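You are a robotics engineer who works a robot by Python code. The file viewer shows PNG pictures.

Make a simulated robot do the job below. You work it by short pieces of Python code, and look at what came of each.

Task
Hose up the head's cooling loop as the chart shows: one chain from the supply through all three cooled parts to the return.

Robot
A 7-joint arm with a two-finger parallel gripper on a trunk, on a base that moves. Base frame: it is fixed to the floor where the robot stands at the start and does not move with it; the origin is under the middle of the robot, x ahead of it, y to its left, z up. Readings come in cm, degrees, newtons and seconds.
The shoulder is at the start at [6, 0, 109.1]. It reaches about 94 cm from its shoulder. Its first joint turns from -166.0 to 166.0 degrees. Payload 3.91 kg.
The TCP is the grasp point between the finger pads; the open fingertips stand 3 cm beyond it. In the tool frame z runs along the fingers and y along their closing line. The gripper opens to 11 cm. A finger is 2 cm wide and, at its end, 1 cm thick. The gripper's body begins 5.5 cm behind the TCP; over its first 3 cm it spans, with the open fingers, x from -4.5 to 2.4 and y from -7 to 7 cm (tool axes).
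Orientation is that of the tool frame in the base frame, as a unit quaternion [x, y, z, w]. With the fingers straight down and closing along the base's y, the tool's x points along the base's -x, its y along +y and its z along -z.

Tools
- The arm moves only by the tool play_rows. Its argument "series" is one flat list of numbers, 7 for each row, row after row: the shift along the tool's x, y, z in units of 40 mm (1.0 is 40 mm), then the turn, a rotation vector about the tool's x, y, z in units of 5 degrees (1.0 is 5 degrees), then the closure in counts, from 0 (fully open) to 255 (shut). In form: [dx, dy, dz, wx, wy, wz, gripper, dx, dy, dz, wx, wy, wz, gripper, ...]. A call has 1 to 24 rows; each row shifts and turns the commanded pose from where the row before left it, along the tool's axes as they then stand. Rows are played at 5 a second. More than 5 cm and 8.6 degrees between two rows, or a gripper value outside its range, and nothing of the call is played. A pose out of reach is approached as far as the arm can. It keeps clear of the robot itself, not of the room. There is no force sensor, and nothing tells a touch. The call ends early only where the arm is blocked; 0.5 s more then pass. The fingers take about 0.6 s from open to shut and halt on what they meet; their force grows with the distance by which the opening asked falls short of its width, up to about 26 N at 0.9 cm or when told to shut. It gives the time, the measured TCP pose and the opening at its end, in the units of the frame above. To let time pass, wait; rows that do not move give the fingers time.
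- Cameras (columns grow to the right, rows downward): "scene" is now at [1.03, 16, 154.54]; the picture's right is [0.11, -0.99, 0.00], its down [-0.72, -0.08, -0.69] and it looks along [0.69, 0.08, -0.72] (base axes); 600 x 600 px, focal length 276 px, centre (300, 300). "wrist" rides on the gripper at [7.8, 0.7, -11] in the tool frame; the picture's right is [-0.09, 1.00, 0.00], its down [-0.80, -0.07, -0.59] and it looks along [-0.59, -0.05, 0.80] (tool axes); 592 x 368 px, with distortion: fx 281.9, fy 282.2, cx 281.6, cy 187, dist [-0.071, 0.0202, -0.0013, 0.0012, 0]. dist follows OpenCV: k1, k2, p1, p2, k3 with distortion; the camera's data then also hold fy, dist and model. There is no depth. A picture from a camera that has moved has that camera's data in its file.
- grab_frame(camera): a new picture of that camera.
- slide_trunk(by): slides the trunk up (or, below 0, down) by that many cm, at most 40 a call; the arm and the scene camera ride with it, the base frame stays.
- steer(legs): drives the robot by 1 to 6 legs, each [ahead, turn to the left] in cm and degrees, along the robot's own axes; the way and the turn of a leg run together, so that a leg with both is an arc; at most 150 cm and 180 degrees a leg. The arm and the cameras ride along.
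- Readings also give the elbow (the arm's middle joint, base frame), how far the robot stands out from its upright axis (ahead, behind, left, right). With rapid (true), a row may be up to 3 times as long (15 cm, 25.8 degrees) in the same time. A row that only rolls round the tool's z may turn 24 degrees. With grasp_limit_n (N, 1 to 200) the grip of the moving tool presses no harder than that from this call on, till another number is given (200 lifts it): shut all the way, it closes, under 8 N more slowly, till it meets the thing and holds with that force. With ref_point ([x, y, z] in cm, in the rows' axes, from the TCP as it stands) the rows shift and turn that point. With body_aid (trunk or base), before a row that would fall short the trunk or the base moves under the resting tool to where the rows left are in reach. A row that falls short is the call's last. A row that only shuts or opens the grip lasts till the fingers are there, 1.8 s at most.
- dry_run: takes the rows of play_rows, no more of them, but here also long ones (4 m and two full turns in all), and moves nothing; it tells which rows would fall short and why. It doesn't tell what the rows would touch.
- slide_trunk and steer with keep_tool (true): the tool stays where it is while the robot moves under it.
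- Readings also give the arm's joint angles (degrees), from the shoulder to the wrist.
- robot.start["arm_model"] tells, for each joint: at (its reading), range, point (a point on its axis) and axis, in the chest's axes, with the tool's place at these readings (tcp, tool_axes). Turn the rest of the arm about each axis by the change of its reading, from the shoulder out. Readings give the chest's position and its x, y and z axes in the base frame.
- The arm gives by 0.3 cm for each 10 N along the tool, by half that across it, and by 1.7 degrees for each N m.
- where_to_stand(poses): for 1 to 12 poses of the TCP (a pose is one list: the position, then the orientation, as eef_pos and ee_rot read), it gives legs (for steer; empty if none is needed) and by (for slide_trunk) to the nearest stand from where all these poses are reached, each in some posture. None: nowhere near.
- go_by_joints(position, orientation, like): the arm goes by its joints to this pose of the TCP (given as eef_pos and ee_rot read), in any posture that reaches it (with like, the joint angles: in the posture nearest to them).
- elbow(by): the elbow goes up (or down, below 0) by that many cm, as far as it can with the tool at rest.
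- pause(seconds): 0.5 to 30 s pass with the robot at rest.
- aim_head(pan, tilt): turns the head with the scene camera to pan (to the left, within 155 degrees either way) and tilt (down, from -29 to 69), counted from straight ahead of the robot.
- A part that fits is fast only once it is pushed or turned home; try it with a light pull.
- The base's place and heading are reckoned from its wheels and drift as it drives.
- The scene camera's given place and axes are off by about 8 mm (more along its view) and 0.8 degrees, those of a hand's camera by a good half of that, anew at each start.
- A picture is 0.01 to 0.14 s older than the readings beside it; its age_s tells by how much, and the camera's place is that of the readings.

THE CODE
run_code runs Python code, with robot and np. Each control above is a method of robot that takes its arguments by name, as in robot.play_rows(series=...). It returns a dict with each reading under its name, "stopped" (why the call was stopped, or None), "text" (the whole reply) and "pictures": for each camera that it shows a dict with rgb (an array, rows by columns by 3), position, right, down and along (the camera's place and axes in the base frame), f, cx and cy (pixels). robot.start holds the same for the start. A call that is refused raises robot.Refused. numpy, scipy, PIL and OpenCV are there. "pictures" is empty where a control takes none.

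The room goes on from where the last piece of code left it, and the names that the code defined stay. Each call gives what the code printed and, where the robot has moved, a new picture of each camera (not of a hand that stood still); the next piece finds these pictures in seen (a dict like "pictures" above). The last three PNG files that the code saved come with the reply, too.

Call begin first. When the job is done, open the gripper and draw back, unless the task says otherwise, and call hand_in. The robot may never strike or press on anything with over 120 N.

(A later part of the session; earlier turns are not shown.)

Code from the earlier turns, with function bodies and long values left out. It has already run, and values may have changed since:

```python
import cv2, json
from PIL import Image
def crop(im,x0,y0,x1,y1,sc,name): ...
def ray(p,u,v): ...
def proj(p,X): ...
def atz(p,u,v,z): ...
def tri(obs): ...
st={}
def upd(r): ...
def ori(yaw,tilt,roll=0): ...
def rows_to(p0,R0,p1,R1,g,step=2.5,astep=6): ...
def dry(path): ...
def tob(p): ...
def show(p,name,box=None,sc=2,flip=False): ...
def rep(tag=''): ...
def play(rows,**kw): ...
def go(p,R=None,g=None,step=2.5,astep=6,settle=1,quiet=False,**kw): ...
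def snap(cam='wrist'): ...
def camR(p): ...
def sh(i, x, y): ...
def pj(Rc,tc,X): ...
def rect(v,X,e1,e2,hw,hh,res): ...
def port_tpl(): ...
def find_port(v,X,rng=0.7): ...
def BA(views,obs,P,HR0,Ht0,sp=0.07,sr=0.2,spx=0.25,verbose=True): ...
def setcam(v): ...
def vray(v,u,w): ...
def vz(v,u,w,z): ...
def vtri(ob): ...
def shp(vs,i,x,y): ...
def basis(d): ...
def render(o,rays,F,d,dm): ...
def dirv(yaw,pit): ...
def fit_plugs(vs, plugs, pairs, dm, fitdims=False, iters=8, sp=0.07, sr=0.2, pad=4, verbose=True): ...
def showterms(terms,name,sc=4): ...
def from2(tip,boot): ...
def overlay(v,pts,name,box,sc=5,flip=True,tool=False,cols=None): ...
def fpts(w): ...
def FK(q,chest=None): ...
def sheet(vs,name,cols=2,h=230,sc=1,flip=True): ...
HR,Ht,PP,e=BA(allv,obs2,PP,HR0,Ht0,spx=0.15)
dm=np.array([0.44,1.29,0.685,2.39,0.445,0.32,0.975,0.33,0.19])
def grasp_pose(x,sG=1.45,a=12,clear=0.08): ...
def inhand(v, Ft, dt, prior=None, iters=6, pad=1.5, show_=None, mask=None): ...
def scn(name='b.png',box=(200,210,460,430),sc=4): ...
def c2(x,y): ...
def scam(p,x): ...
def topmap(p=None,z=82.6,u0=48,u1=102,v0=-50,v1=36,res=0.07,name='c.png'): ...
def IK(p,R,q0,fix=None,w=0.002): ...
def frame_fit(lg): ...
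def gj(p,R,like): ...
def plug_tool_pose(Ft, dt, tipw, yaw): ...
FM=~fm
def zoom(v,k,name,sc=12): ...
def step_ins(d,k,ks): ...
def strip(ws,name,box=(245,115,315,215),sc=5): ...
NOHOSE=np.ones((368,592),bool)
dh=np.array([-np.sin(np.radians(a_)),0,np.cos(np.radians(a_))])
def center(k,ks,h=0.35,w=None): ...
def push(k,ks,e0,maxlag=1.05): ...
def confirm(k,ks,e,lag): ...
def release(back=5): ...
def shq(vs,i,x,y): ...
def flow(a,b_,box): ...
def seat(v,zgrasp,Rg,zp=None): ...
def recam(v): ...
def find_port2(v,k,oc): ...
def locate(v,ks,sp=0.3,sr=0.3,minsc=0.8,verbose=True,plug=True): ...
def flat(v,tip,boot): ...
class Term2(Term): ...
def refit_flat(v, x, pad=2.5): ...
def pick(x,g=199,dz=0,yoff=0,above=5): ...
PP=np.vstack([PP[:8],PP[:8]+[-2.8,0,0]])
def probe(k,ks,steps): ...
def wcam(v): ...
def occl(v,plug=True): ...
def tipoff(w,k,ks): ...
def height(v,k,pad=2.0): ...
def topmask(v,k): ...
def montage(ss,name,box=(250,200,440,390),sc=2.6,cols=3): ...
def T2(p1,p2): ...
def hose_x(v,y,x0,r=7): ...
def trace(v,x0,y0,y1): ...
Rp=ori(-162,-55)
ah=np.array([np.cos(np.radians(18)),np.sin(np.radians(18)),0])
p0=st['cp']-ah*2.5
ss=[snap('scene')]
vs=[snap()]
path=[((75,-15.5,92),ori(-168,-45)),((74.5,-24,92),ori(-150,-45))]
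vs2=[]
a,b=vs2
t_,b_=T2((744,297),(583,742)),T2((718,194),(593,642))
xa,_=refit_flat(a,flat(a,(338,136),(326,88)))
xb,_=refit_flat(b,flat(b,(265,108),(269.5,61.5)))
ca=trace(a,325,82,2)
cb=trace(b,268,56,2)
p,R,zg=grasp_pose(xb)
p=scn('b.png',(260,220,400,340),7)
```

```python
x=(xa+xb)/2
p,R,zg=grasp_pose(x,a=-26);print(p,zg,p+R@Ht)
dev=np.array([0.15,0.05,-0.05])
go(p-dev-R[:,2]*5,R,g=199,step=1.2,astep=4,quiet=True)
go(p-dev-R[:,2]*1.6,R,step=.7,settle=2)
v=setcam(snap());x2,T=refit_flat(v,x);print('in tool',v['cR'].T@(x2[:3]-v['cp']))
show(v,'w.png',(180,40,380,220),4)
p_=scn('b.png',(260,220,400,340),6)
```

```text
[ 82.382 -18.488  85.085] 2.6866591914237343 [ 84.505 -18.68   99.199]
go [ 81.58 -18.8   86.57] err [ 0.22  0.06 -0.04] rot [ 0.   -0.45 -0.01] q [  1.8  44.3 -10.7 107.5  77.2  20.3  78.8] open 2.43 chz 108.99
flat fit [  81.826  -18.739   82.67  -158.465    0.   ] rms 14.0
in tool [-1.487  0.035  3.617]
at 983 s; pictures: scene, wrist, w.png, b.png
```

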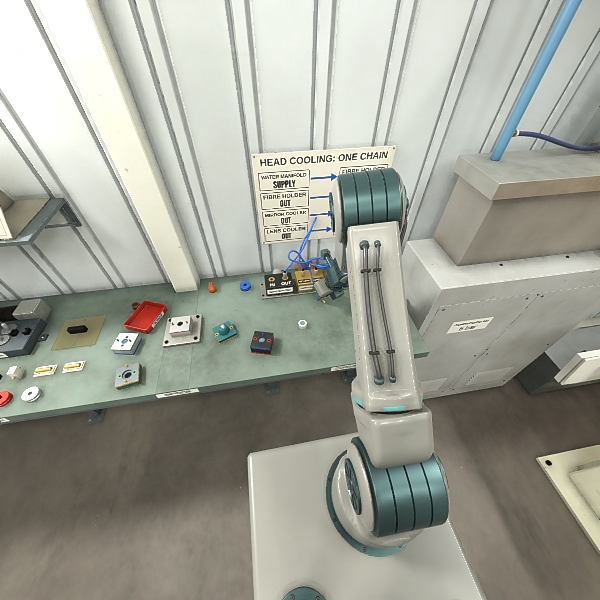

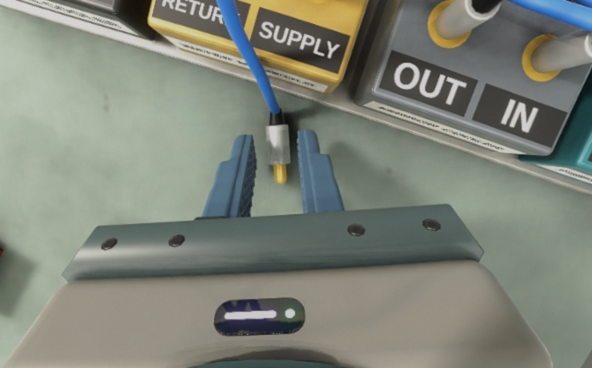

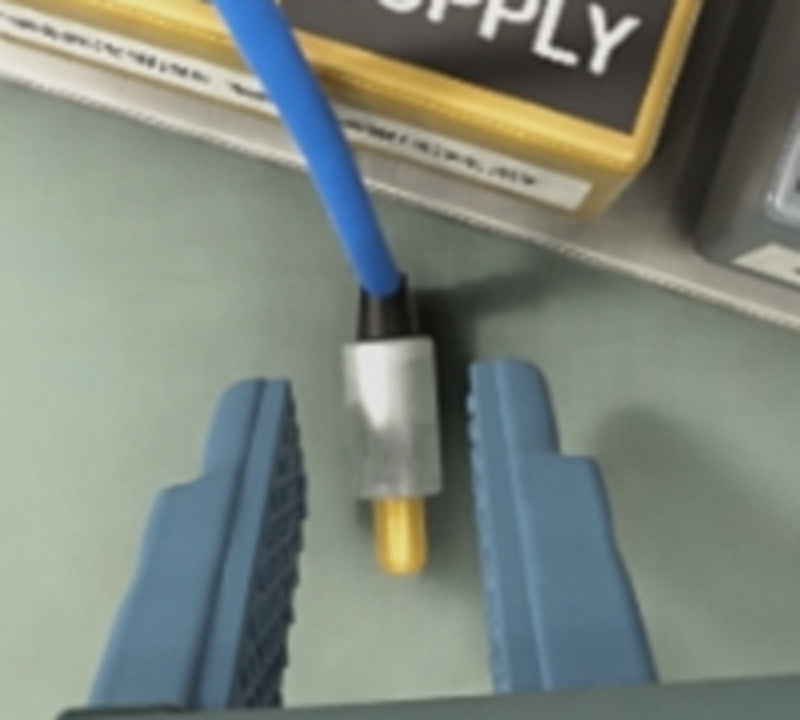

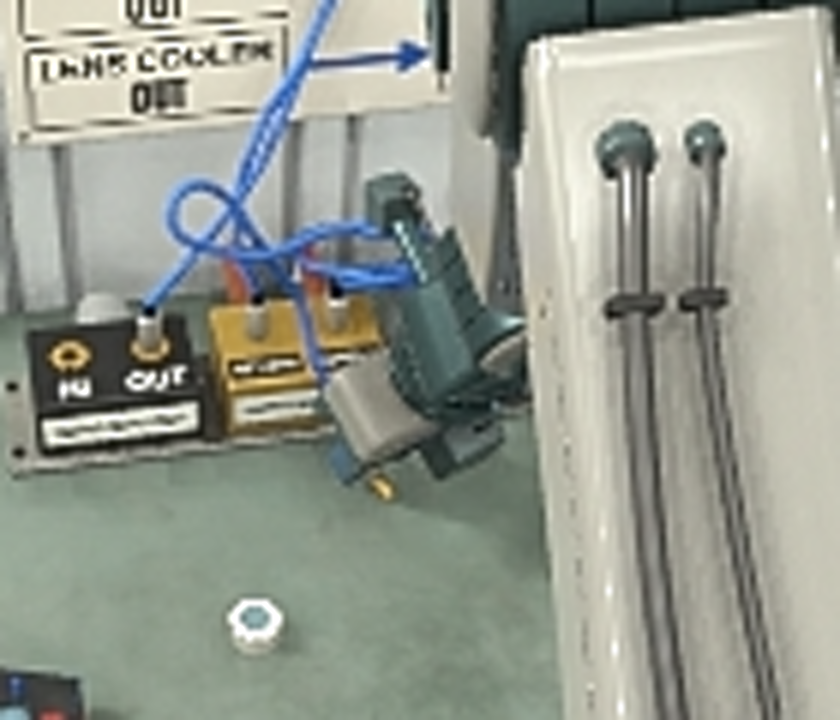

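```python
go(p-dev+[0,0,0.0],R,step=.4,settle=2)
go(st['cp'],g=255,settle=4)
Rg=st['cR'].copy();pg=st['cp'].copy()
dt=Rg.T@dirv(x[3],0);Ft=Rg.T@(x[:3]-(pg+dev))
v=setcam(snap());Ft2,dt2,T=inhand(v,Ft,dt,pad=2.0,mask=FM&NOHOSE,prior=[1,1,.1,.3,.02]);print(Ft,dt)
vs=[v]
# target: plug pitched down by 38 deg
def pose_for(Fw,pitch,yaw=x[3]):
    Rn=ori(yaw,-26+pitch);return np.array(Fw)-Rn@Ft-dev,Rn
Ftar=np.array([82.85,-18.2,83.2])
path=[pose_for((x[0]+.1,x[1]+.05,83.3),-12),pose_for(Ftar+[-.2,-.1,.6],-38),pose_for(Ftar,-38)]
r=dry(path)
assert 'every row' in r['text']
for p_,R_ in path:
    go(p_,R_,step=.4,astep=3,settle=2);vs.append(setcam(snap()))
sheet(vs,'sh.png',h=240,flip=False)
```

```text
go [ 82.23 -18.54  85.13] err [ 0.07  0.12 -0.  ] rot [ 0.11 -0.22  0.03] q [  2.4  46.4  -9.4 106.1  78.9  19.4  77.1] open 2.45 chz 109.0
go [ 82.23 -18.54  85.13] err [ 0.11  0.09 -0.  ] rot [ 0.11 -0.22  0.03] q [  2.4  46.5  -9.5 106.   78.7  19.5  77.4] open 1.28 chz 109.0
inhand F [-1.46  -0.032  2.061] tip [-2.63  -0.019  1.518] a 114.91 side 0.56 sd [0.02  0.014 0.027 0.006 0.006] rms 19.5
[-1.303  0.     2.051] [-0.899  0.    -0.438]
every row is in reach
go [ 81.86 -18.68  85.77] err [ 0.19  0.09 -0.13] rot [ 0.04 -0.22  0.24] q [ 10.2  45.5  -2.7 112.5 117.5  24.2  34.1] open 1.28 chz 108.99
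go [ 81.32 -18.82  85.92] err [0.21 0.05 0.01] rot [-0.32 -0.55 -0.01] q [ 11.5  53.   -6.1 119.4 139.9  61.2   9.2] open 1.28 chz 108.99
go [ 81.52 -18.72  85.32] err [ 0.17  0.13 -0.11] rot [-0.32 -0.55 -0.01] q [ 11.4  54.   -6.  118.7 140.3  61.4   8.9] open 1.28 chz 108.99
at 990 s; pictures: scene, wrist, sh.png
```

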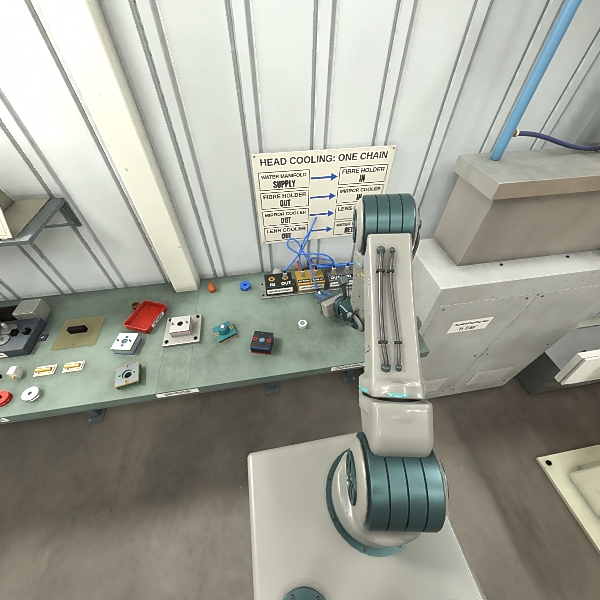

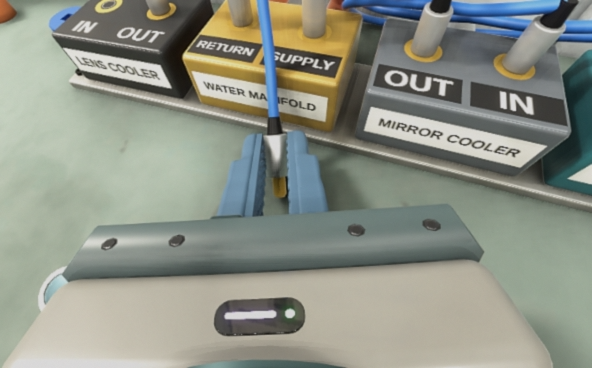

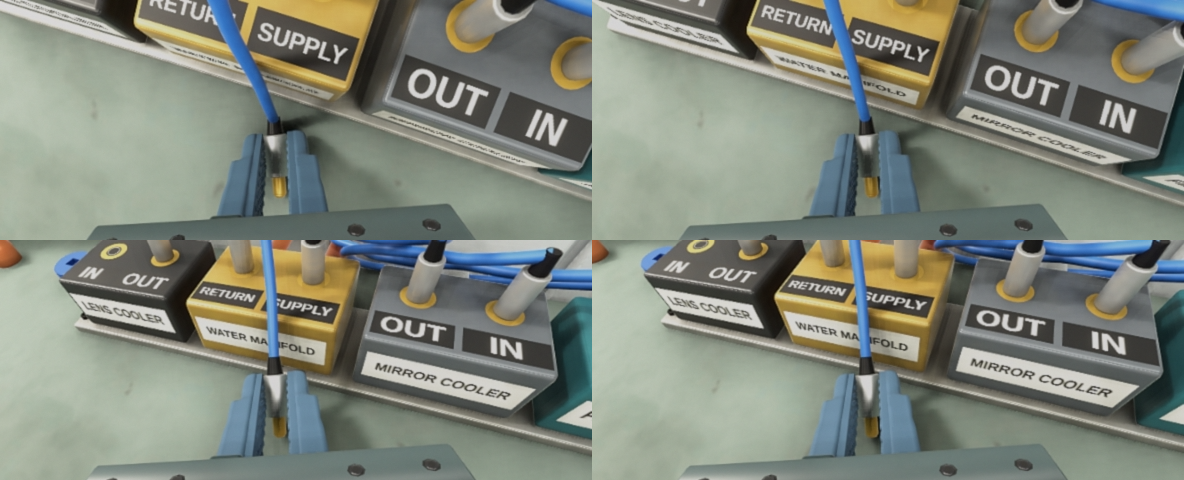

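```python
v1=vs[-1]
go(st['cp'],g=212,settle=8)
v2=setcam(snap())
robot.pause(seconds=2)
v3=setcam(snap())
ims=[cv2.resize(q['rgb'][70:220,220:340],None,fx=4,fy=4,interpolation=cv2.INTER_CUBIC) for q in [v1,v2,v3]]
Image.fromarray(np.hstack(ims)).save('z.png')
```

```text
go [ 81.52 -18.72  85.32] err [ 0.17  0.13 -0.12] rot [-0.32 -0.55 -0.01] q [ 11.4  54.   -6.  118.7 140.3  61.3   9. ] open 1.9 chz 108.99
at 995 s; pictures: scene, wrist, z.png
```

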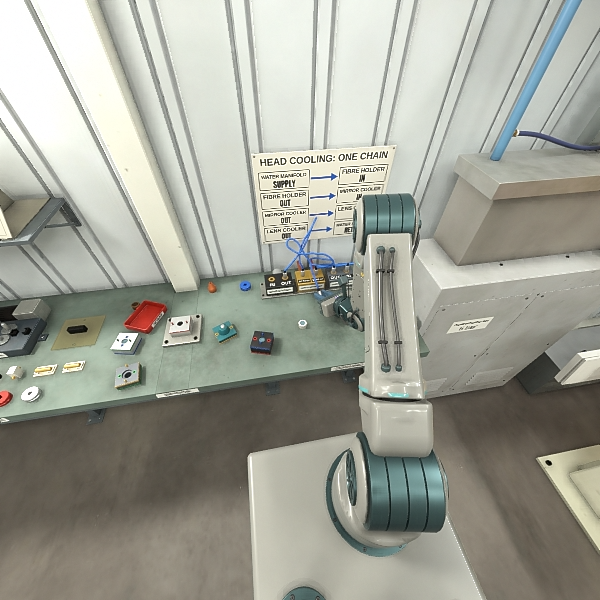

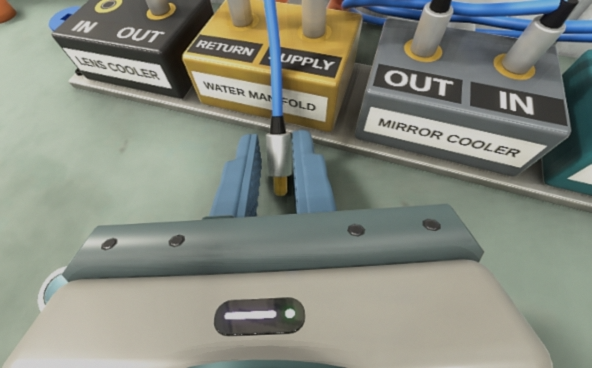

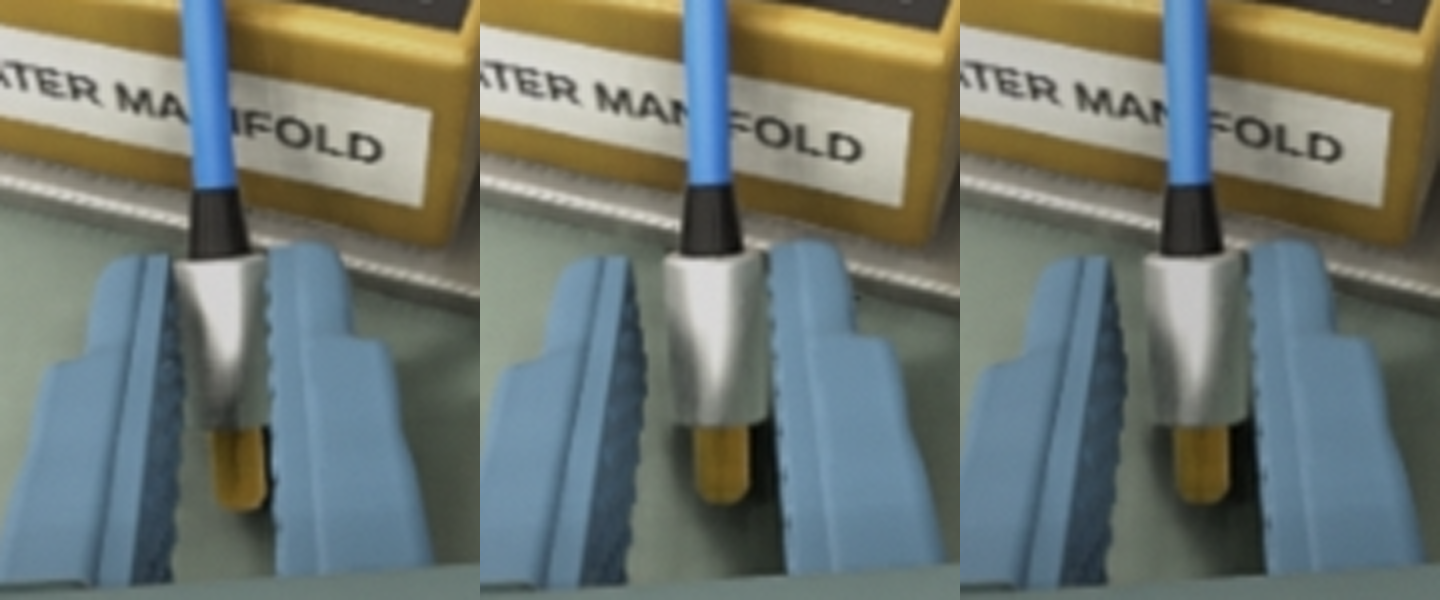

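```python
F1,d1,T=inhand(v3,Ft2,dt,pad=2.0,prior=[1,1,.15,.3,.1])
R0=st['cR'].copy();p0=st['cp'].copy()
Fw=p0+R0@F1;dw=R0@d1;print('plug (cmd frame)',Fw,np.degrees(np.arctan2(dw[1],dw[0])),np.degrees(np.arcsin(dw[2])),'tip z',(Fw+dw*1.29)[2])
pitch=np.degrees(np.arcsin(dw[2]));Gw=Fw-dw*1.45
vs=[]
for f in (0.33,0.66,1.0):
    Rn=ori(x[3],-64+f*(pitch+12+64))
    pn=Gw-Rn[:,2]*2.45
    pn=pn-Rn[:,1]*((pn-p0)@Rn[:,1])
    go(pn,Rn,step=.4,astep=2.5,settle=1 if f<1 else 3);vs.append(setcam(snap()))
F2,d2,T=inhand(vs[-1],Rn.T@(Fw-pn),Rn.T@dw,pad=2.0,prior=[1,1,.15,.3,.1]);print('expected',Rn.T@(Fw-pn))
ims=[cv2.resize(q['rgb'][70:220,220:340],None,fx=4,fy=4,interpolation=cv2.INTER_CUBIC) for q in vs]
Image.fromarray(np.hstack(ims)).save('z.png')
```

```text
inhand F [-1.459  0.034  2.226] tip [-2.654  0.012  1.743] a 112.0 side -0.98 sd [0.024 0.009 0.035 0.005 0.015] rms 14.6
plug (cmd frame) [ 82.796 -18.249  83.034] -159.5098275073177 -41.991644617071735 tip z 82.17049083235113
go [ 81.97 -18.54  85.49] err [ 0.39 -0.04 -0.05] rot [-0.23 -0.58 -0.04] q [  9.   49.6  -6.7 116.7 135.4  45.5  16.4] open 1.9 chz 108.99
go [ 82.27 -18.42  85.84] err [ 0.27  0.01 -0.06] rot [-0.08 -0.23  0.2 ] q [  8.9  46.4  -4.3 113.1 123.9  28.8  28.5] open 1.9 chz 108.99
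go [ 82.65 -18.27  86.13] err [ 0.26  0.07 -0.05] rot [-0.26 -0.53  0.16] q [ 14.7  45.1   6.  107.7  84.7  11.3  65.3] open 1.9 chz 109.0
inhand F [-1.49   0.05   2.645] tip [-2.727  0.     3.009] a 73.58 side -2.22 sd [0.045 0.013 0.063 0.006 0.007] rms 7.4
expected [-1.418  0.034  2.752]
at 999 s; pictures: scene, wrist, z.png
```

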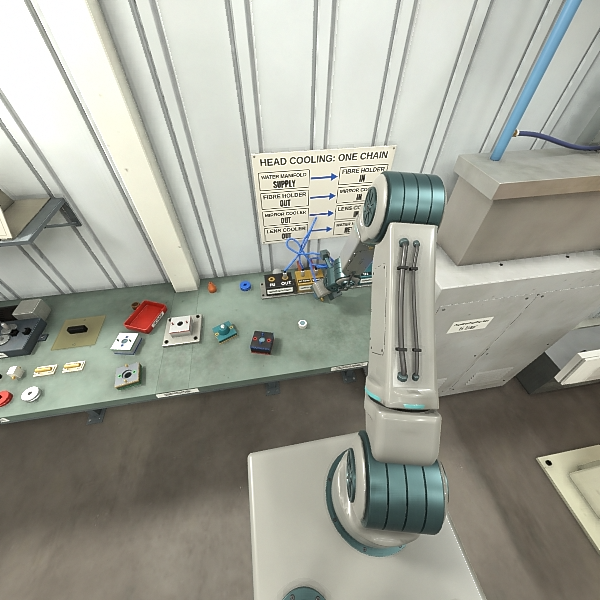

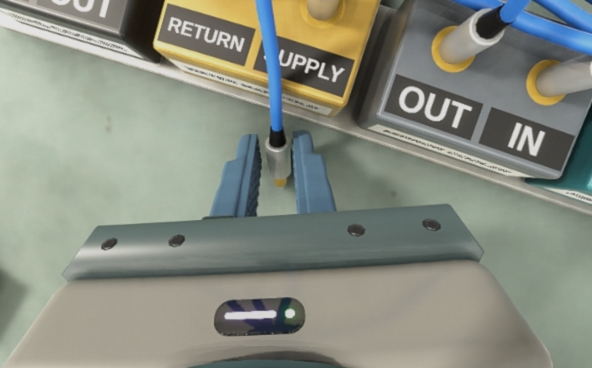

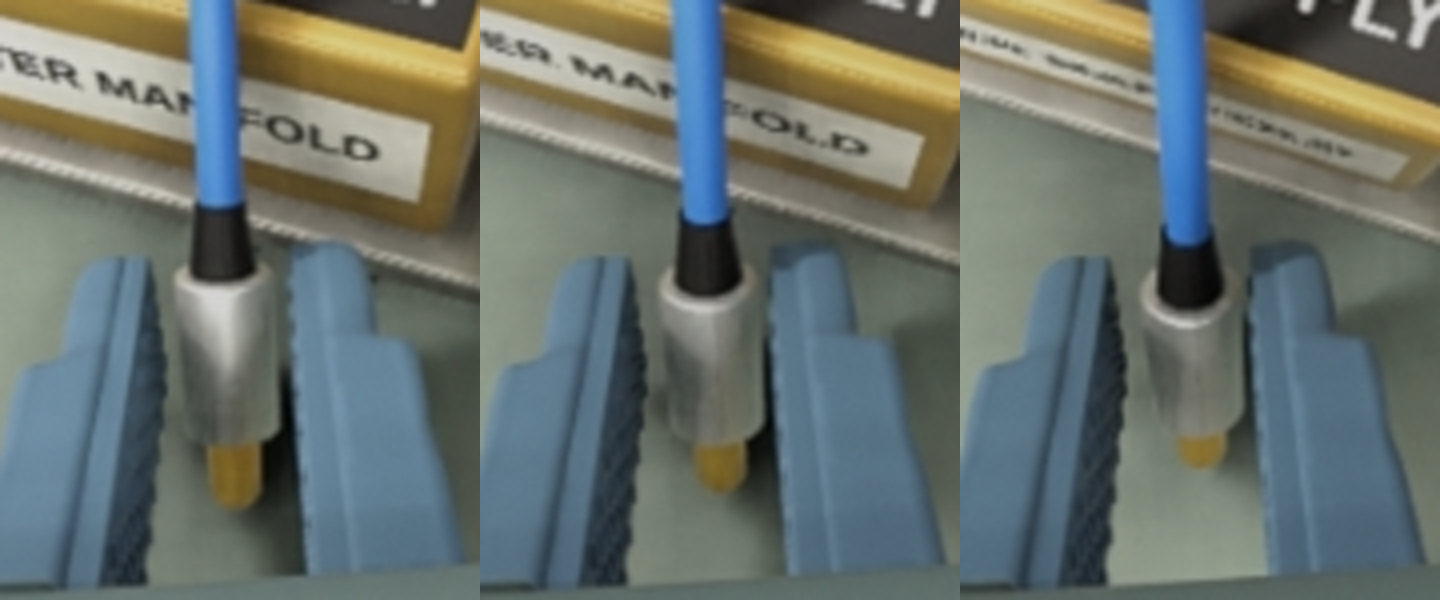

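```python
go(st['cp'],g=255,settle=4)
v=setcam(snap());dn=np.array([-np.sin(np.radians(75)),0,np.cos(np.radians(75))])
fits=[inhand(v,F2,dn,pad=2.0,mask=FM&NOHOSE,prior=[1,1,.15,.3,.02])[:2]]
vs=[v]
path=[(st['cp']+[-1.5,-.5,3],ori(-158,-38)),((79,-17,94),ori(-160,-58)),((80,-13,96),ori(-160,-74))]
r=dry(path);assert 'every row' in r['text']
ss=[]
for p_,R_ in path:
    go(p_,R_,step=.8,astep=3,settle=2);v=setcam(snap());vs.append(v);ss.append(snap('scene'))
    fits.append(inhand(v,F2,dn,pad=2.0,mask=FM&NOHOSE,prior=[1,1,.15,.3,.02])[:2])
sheet(vs,'sh.png',h=240,flip=False);montage(ss,'b.png',box=(250,200,390,340),sc=3.5)
```

```text
go [ 82.65 -18.27  86.13] err [ 0.27  0.08 -0.07] rot [-0.15 -0.56  0.23] q [ 14.6  45.2   6.  107.7  84.7  11.3  65.3] open 1.27 chz 109.0
inhand F [-1.56  -0.016  2.738] tip [-2.804 -0.008  3.079] a 74.64 side 0.38 sd [0.045 0.016 0.061 0.006 0.007] rms 7.8
every row is in reach
go [ 81.15 -18.77  89.13] err [ 0.28  0.02 -0.1 ] rot [-0.07  0.03 -0.  ] q [ 15.   40.6   3.2 114.5 112.4  19.7  37.4] open 1.27 chz 108.93
inhand F [-1.446  0.015  2.591] tip [-2.684  0.032  2.952] a 73.72 side 0.75 sd [0.028 0.014 0.041 0.005 0.005] rms 8.1
go [ 79. -17.  94.] err [ 0.15  0.06 -0.04] rot [-0.09 -0.18  0.12] q [ 10.6  36.4  -3.7 127.6 138.8  46.7  14.1] open 1.27 chz 108.93
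inhand F [-1.454  0.023  2.599] tip [-2.693  0.035  2.959] a 73.76 side 0.54 sd [0.038 0.015 0.053 0.006 0.006] rms 7.7
go [ 80. -13.  96.] err [0.14 0.   0.13] rot [-0.05 -0.28 -0.07] q [  8.3  40.4  -1.2 129.8 149.7  66.1   5.6] open 1.27 chz 108.93
inhand F [-1.569  0.013  2.716] tip [-2.815  0.029  3.047] a 75.11 side 0.74 sd [0.046 0.012 0.064 0.005 0.007] rms 7.1
at 1007 s; pictures: scene, wrist, sh.png, b.png
```

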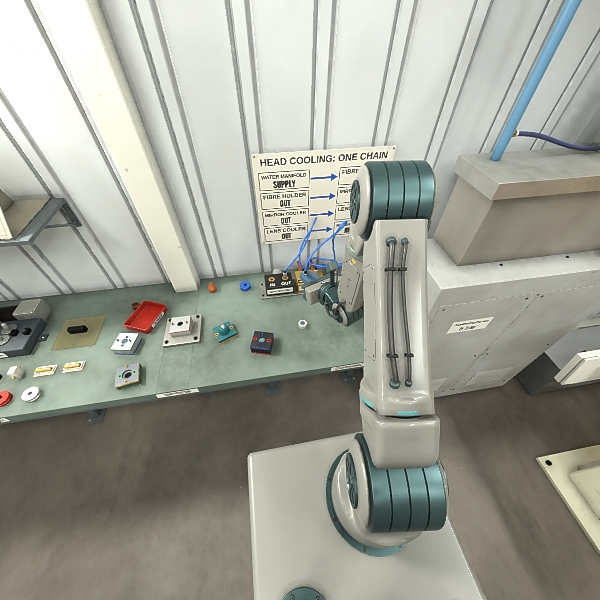

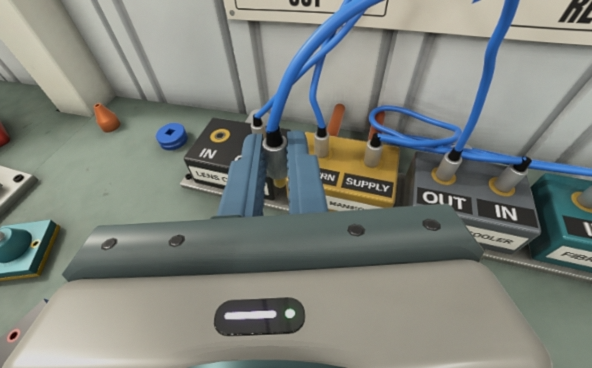

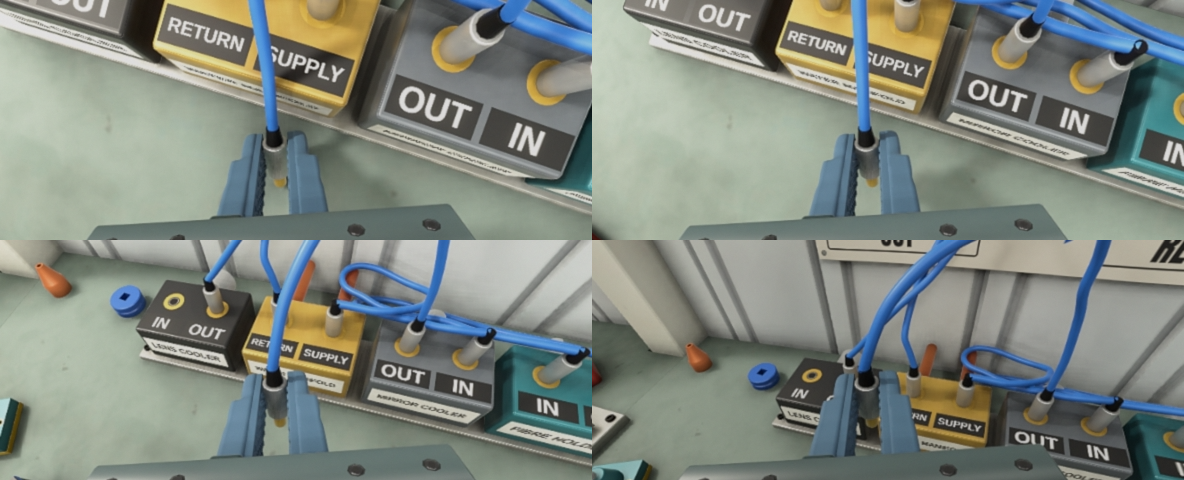

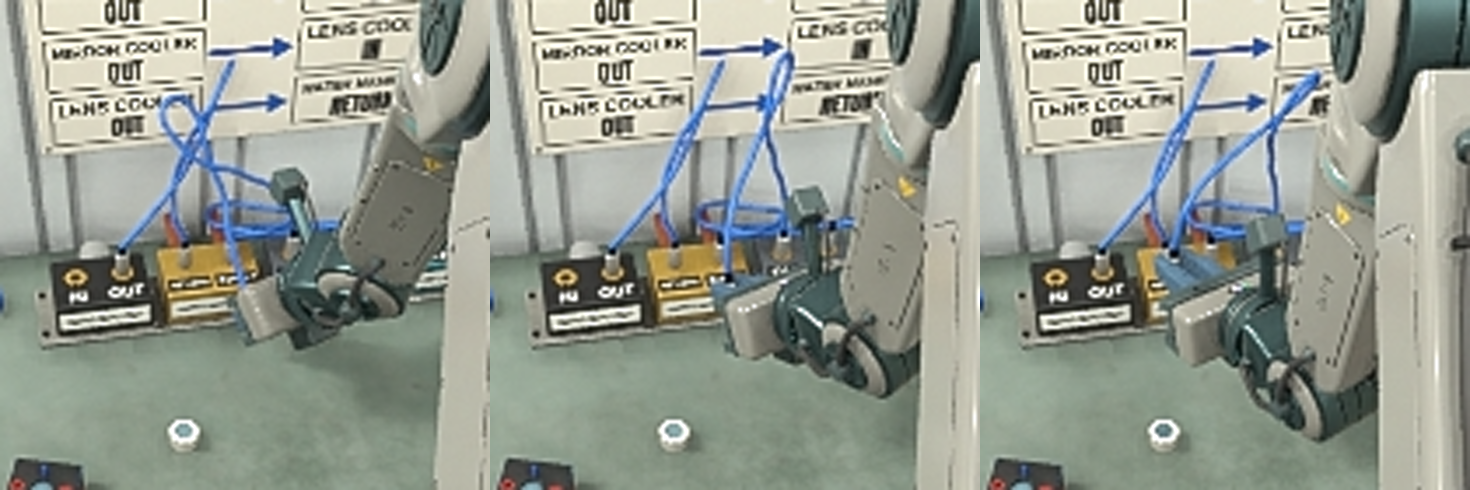

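```python
dh_old=dh.copy()
a_=np.radians(74.8);dh=np.array([-np.sin(a_),0,np.cos(a_)])
tipt=np.array([-2.72,0.015,2.97]);Fh=tipt-dh*dm[1]
p0_,R0_=plug_tool_pose(Fh,dh,PP[0]+[0,0,1.5],-157)
ah=R0_[:,2].copy();ah[2]=0;ah/=np.linalg.norm(ah)
path=[(p0_-ah*6+[0,0,2],R0_),(p0_,R0_)]
r=dry(path+[(p0_-[0,0,3.8],R0_)]);assert 'every row' in r['text']
ss=[]
for p_,R_ in path:
    go(p_,R_,step=.8,astep=3,settle=2);ss.append(snap('scene'))
montage(ss,'b.png',box=(230,200,390,360),sc=4,cols=2)
w=setcam(snap());ks=[1,2,3,8,9,10,11,4,12]
locate(w,ks+[0]);locate(w,ks+[0]);print(w['pt']+w['Rt']@tipt-PP[0])
F_,d_,T=inhand(w,Fh,dh,pad=2.0,mask=FM&NOHOSE,prior=[1,1,.1,.3,.02])
overlay(w,[PP[k] for k in range(16)]+[w['pt']+w['Rt']@tipt],'o.png',(60,40,590,280),2.8,flip=False)
```

```text
every row is in reach
go [83.56 -5.02 93.88] err [ 0.18  0.01 -0.16] rot [-0.2  -0.35  0.04] q [  1.   46.    2.7 122.7 157.5  63.8   2.2] open 1.27 chz 108.93
go [89.08 -2.68 91.88] err [ 0.18  0.07 -0.02] rot [-0.29 -0.37 -0.09] q [ -1.1  52.    3.6 110.6 159.3  57.6   3.2] open 1.27 chz 108.93
loc [(0, 0.96, 0.52)] dev [ 0.285  0.06   0.074  0.001 -0.014 -0.002] res px 0.01
loc [(0, 0.96, 0.52)] dev [ 0.285  0.06   0.074  0.001 -0.014 -0.002] res px 0.01
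[0.286 0.06  1.574]
inhand F [-1.46  -0.026  2.591] tip [-2.7   -0.037  2.945] a 74.04 side -0.5 sd [0.037 0.025 0.053 0.01  0.007] rms 9.5
at 1012 s; pictures: scene, wrist, b.png, o.png
```

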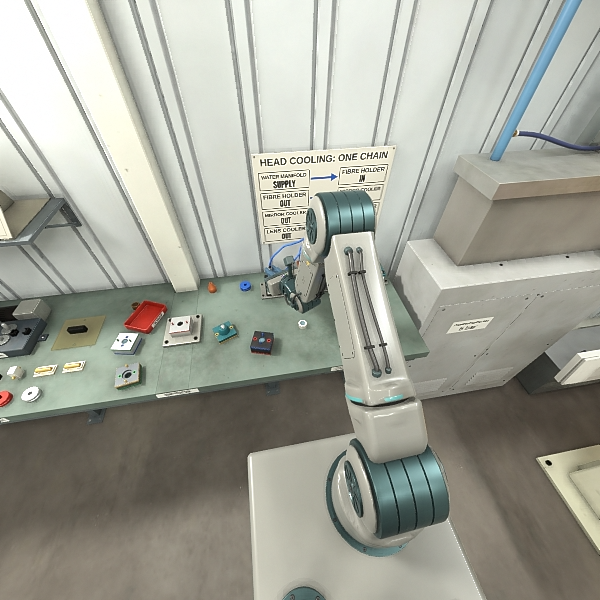

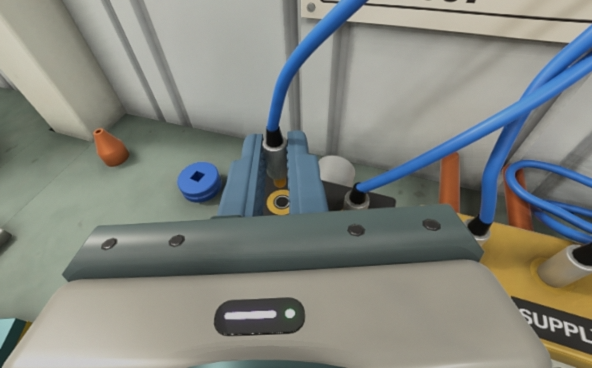

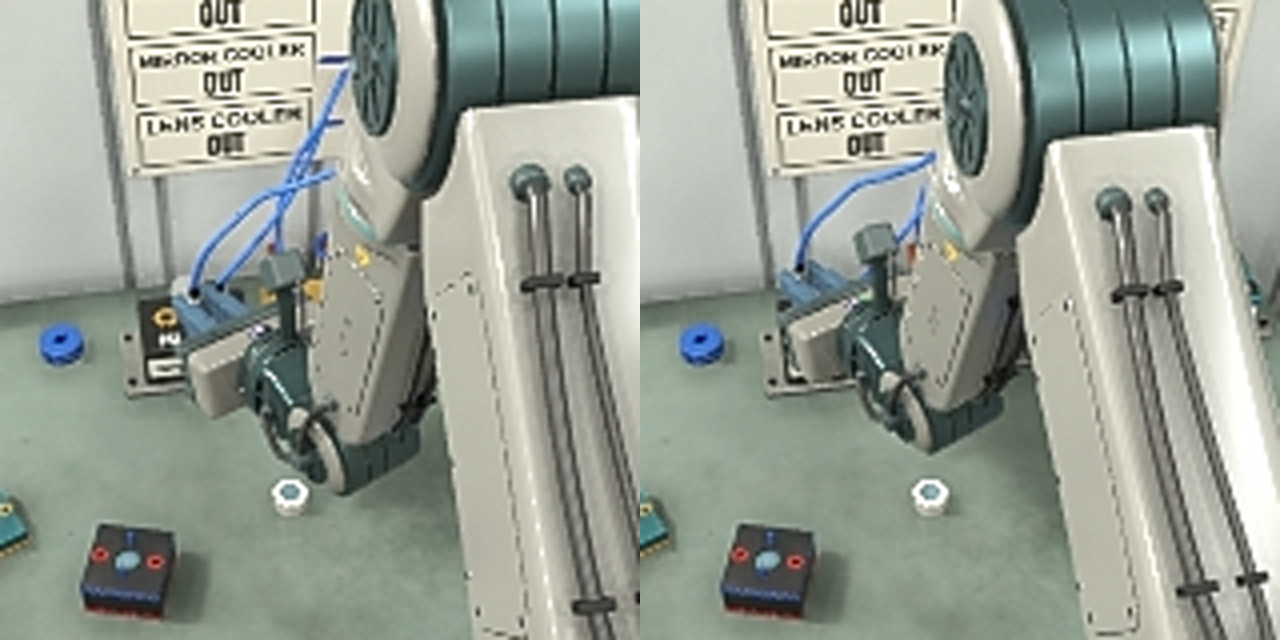

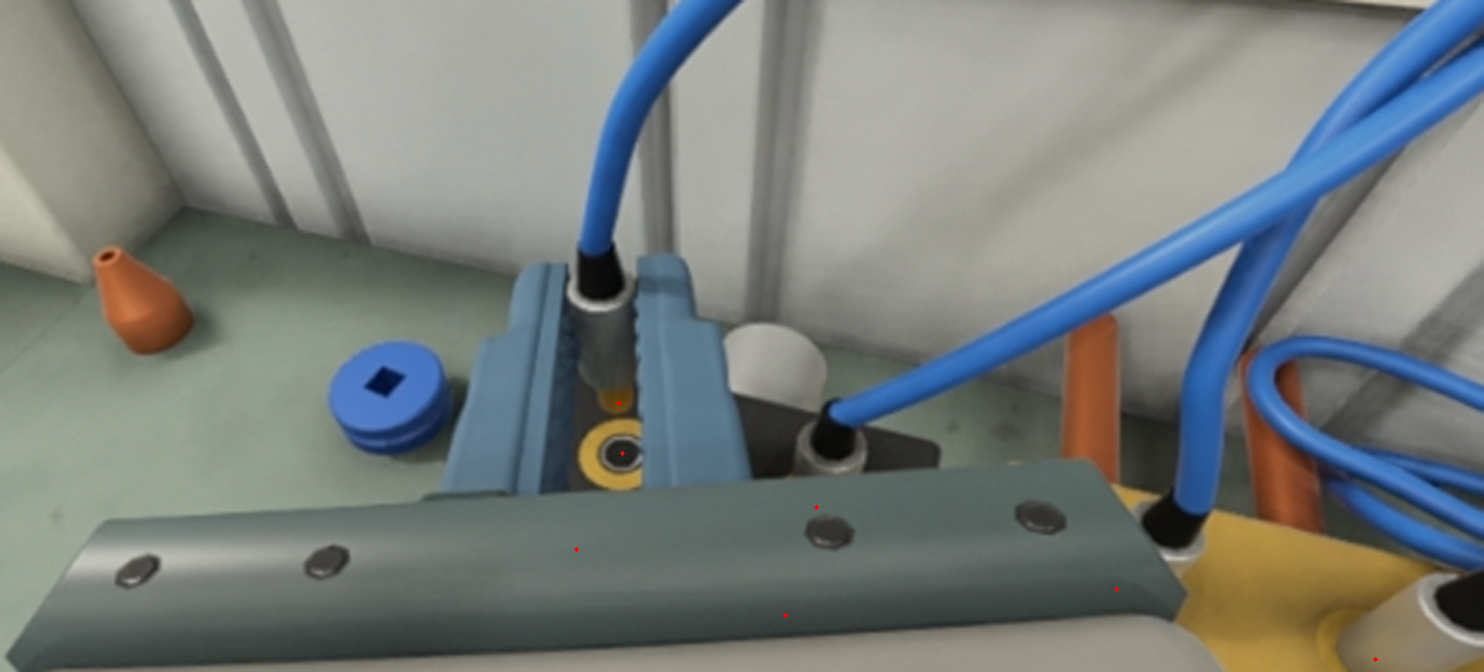

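```python
tipt=np.array([-2.70,0.0,2.95]);Fh=tipt-dh*dm[1]
w,e=center(0,ks+[0],0.7,w);locate(w,ks+[0])
w,e=center(0,ks+[0],0.35,w);locate(w,ks+[0]);print(st['p']-st['cp'])
zoom(w,0,'z.png',8)
```

```text
centre [-0.114 -0.082  0.664]
loc [(0, 0.96, 0.41)] dev [ 0.172 -0.021  0.037 -0.002 -0.01  -0.003] res px 0.00
centre [0.15  0.074 0.211]
loc [(0, 0.92, 0.38)] dev [ 0.322  0.053 -0.102 -0.005 -0.005 -0.004] res px 0.00
[ 0.32   0.177 -0.144]
at 1014 s; pictures: scene, wrist, z.png
```

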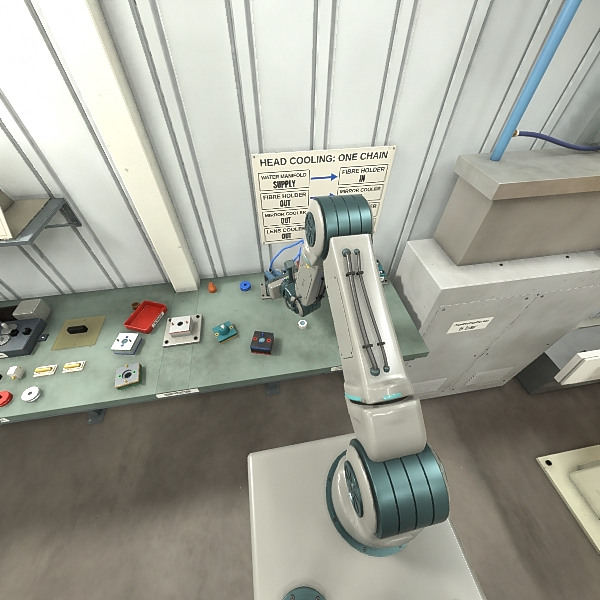

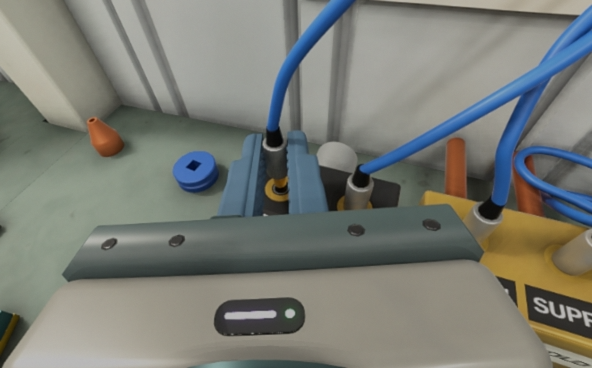

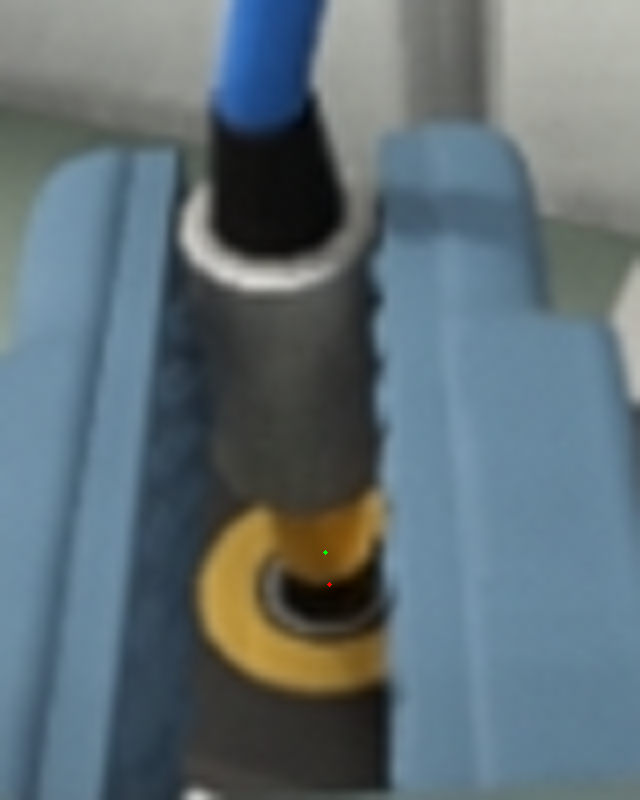

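```python
go(st['cp']+[-0.16,-0.07,0.05],step=.3,settle=2,quiet=True)
w=setcam(snap());e=tipoff(w,0,ks+[0]);print(e,st['p']-st['cp'])
off=PP[0]+e-(st['p']+st['R']@tipt);print('off',off)
def tipm(): return st['p']+st['R']@tipt+off-PP[0]
ws=[];lag0=(st['p']-st['cp'])[2]
d=np.array([-e[0]*.6,-e[1]*.6,-e[2]-0.2])
for i in range(10):
    go(st['cp']+d,step=.25,settle=2,quiet=True);x=setcam(snap());ws.append(x)
    em=tipm();lag=(st['p']-st['cp'])[2]-lag0
    try: ev=tipoff(x,0,ks+[0]);ob=[o[0] for o in x['ob']]
    except Exception: ev,ob=None,None
    print('meas',em,'lag %.2f'%lag,'vis',ev,ob)
    if em[2]<-1.2 or lag>1.05: break
    if em[2]>-0.25 and lag>0.5: print('not entering');break
    d=np.array([0,0,-0.25])
ims=[cv2.resize(q['rgb'][105:220,235:385],None,fx=3.2,fy=3.2,interpolation=cv2.INTER_CUBIC) for q in [w]+ws]
while len(ims)%3: ims.append(np.zeros_like(ims[0]))
Image.fromarray(np.vstack([np.hstack(ims[i:i+3]) for i in range(0,len(ims),3)])).save('z.png')
```

```text
[-0.045 -0.04   0.37 ] [ 0.284  0.036 -0.034]
off [-0.02  -0.007  0.033]
meas [ 0.091 -0.116 -0.226] lag -0.02 vis None None
meas [ 0.052  0.015 -0.303] lag 0.14 vis None None
meas [-0.152 -0.11  -0.46 ] lag 0.23 vis None None
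meas [-0.099 -0.176 -0.714] lag 0.22 vis [ 0.029  0.    -0.663] [1]
meas [-0.131  0.034 -0.774] lag 0.40 vis [-0.012 -0.006 -0.778] [1]
meas [-0.052 -0.01  -0.794] lag 0.63 vis [ 0.015 -0.007 -0.869] [1]
meas [ 0.02  -0.045 -1.067] lag 0.60 vis [ 0.001 -0.009 -1.187] [1]
meas [ 0.002  0.059 -1.23 ] lag 0.69 vis [ 0.021 -0.007 -1.345] [1]
at 1020 s; pictures: scene, wrist, z.png
```

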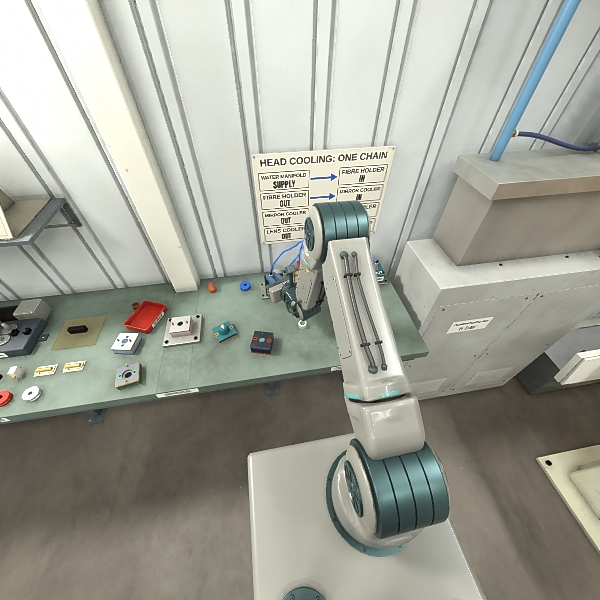

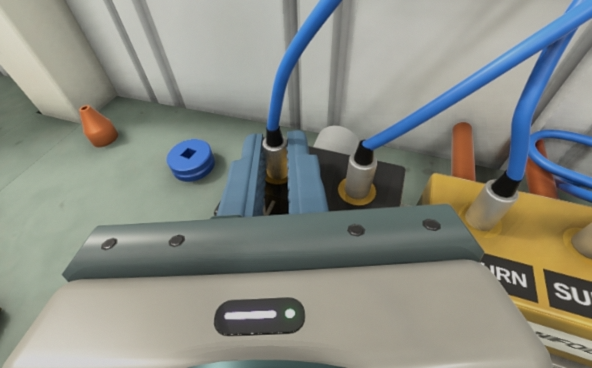

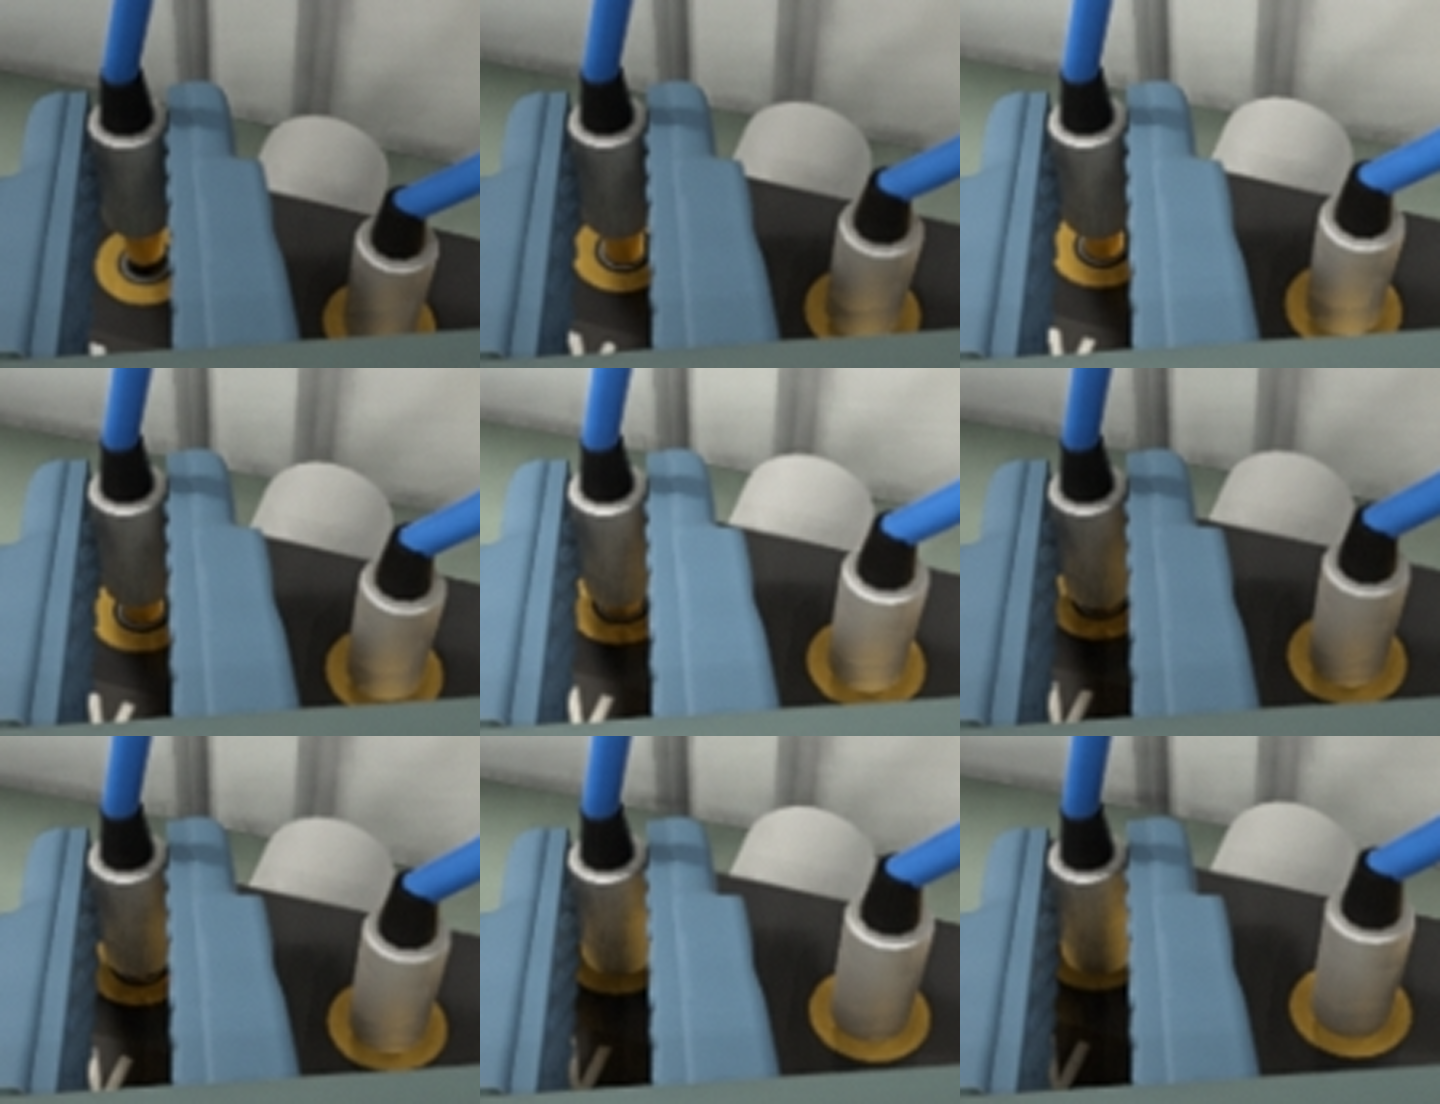

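```python
ws=probe(0,ks,[(-0.2,3),(0.85,2),(0.2,2),(0.2,2),(-0.7,2),(0.3,2)])
for x in ws: print([(o[0],np.round(o[1],2)) for o in x['ob']])
FILLED=list(range(8))
```

```text
tip [ 0.033 -0.007 -1.378] cmdz -2.16 meas dz 0.85 109.03
tip [-0.02  -0.004 -1.244] cmdz -1.31 meas dz 0.05 108.94
tip [-0.071 -0.004 -1.154] cmdz -1.11 meas dz -0.15 108.94
tip [-0.074 -0.001 -1.122] cmdz -0.91 meas dz -0.34 108.95
tip [-0.033 -0.002 -1.223] cmdz -1.61 meas dz 0.33 108.96
tip [-0.058 -0.006 -1.18 ] cmdz -1.31 meas dz 0.04 108.95
[(1, array([356.61, 189.1 ]))]
[(1, array([356.56, 189.83]))]
[(1, array([356.56, 190.14]))]
[(1, array([356.55, 190.45]))]
[(1, array([356.6 , 189.92]))]
[(1, array([356.54, 190.03]))]
at 1026 s; pictures: scene, wrist
```

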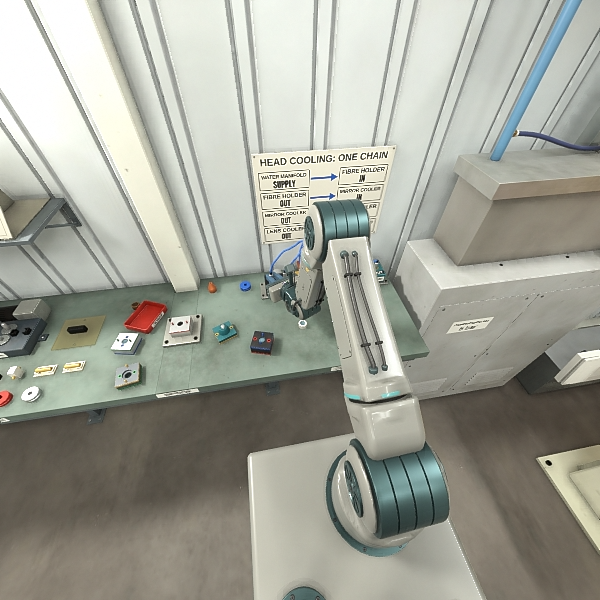

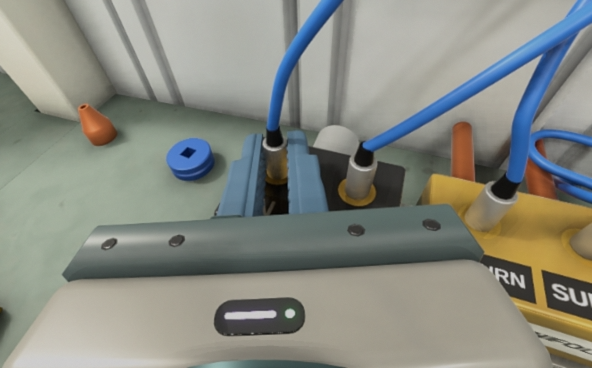

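```python
ws=probe(0,ks,[(-0.7,3),(0.6,2)])
release(5)
go(st['cp']+[-1.5,-1,4],step=1)
w=setcam(snap());show(w,'w.png',None,2)
p=scn('b.png',(220,190,400,360),5)
```

```text
tip [-0.025 -0.005 -1.301] cmdz -2.01 meas dz 0.76 108.89
tip [-0.061 -0.009 -1.205] cmdz -1.41 meas dz 0.19 108.93
go [82.85 -5.6  94.76] err [ 0.26 -0.17 -0.22] rot [-0.11 -0.6   0.08] q [  2.1  44.6   2.7 124.  156.4  64.    2.6] open 2.76 chz 108.94
at 1033 s; pictures: scene, wrist, w.png, b.png
```

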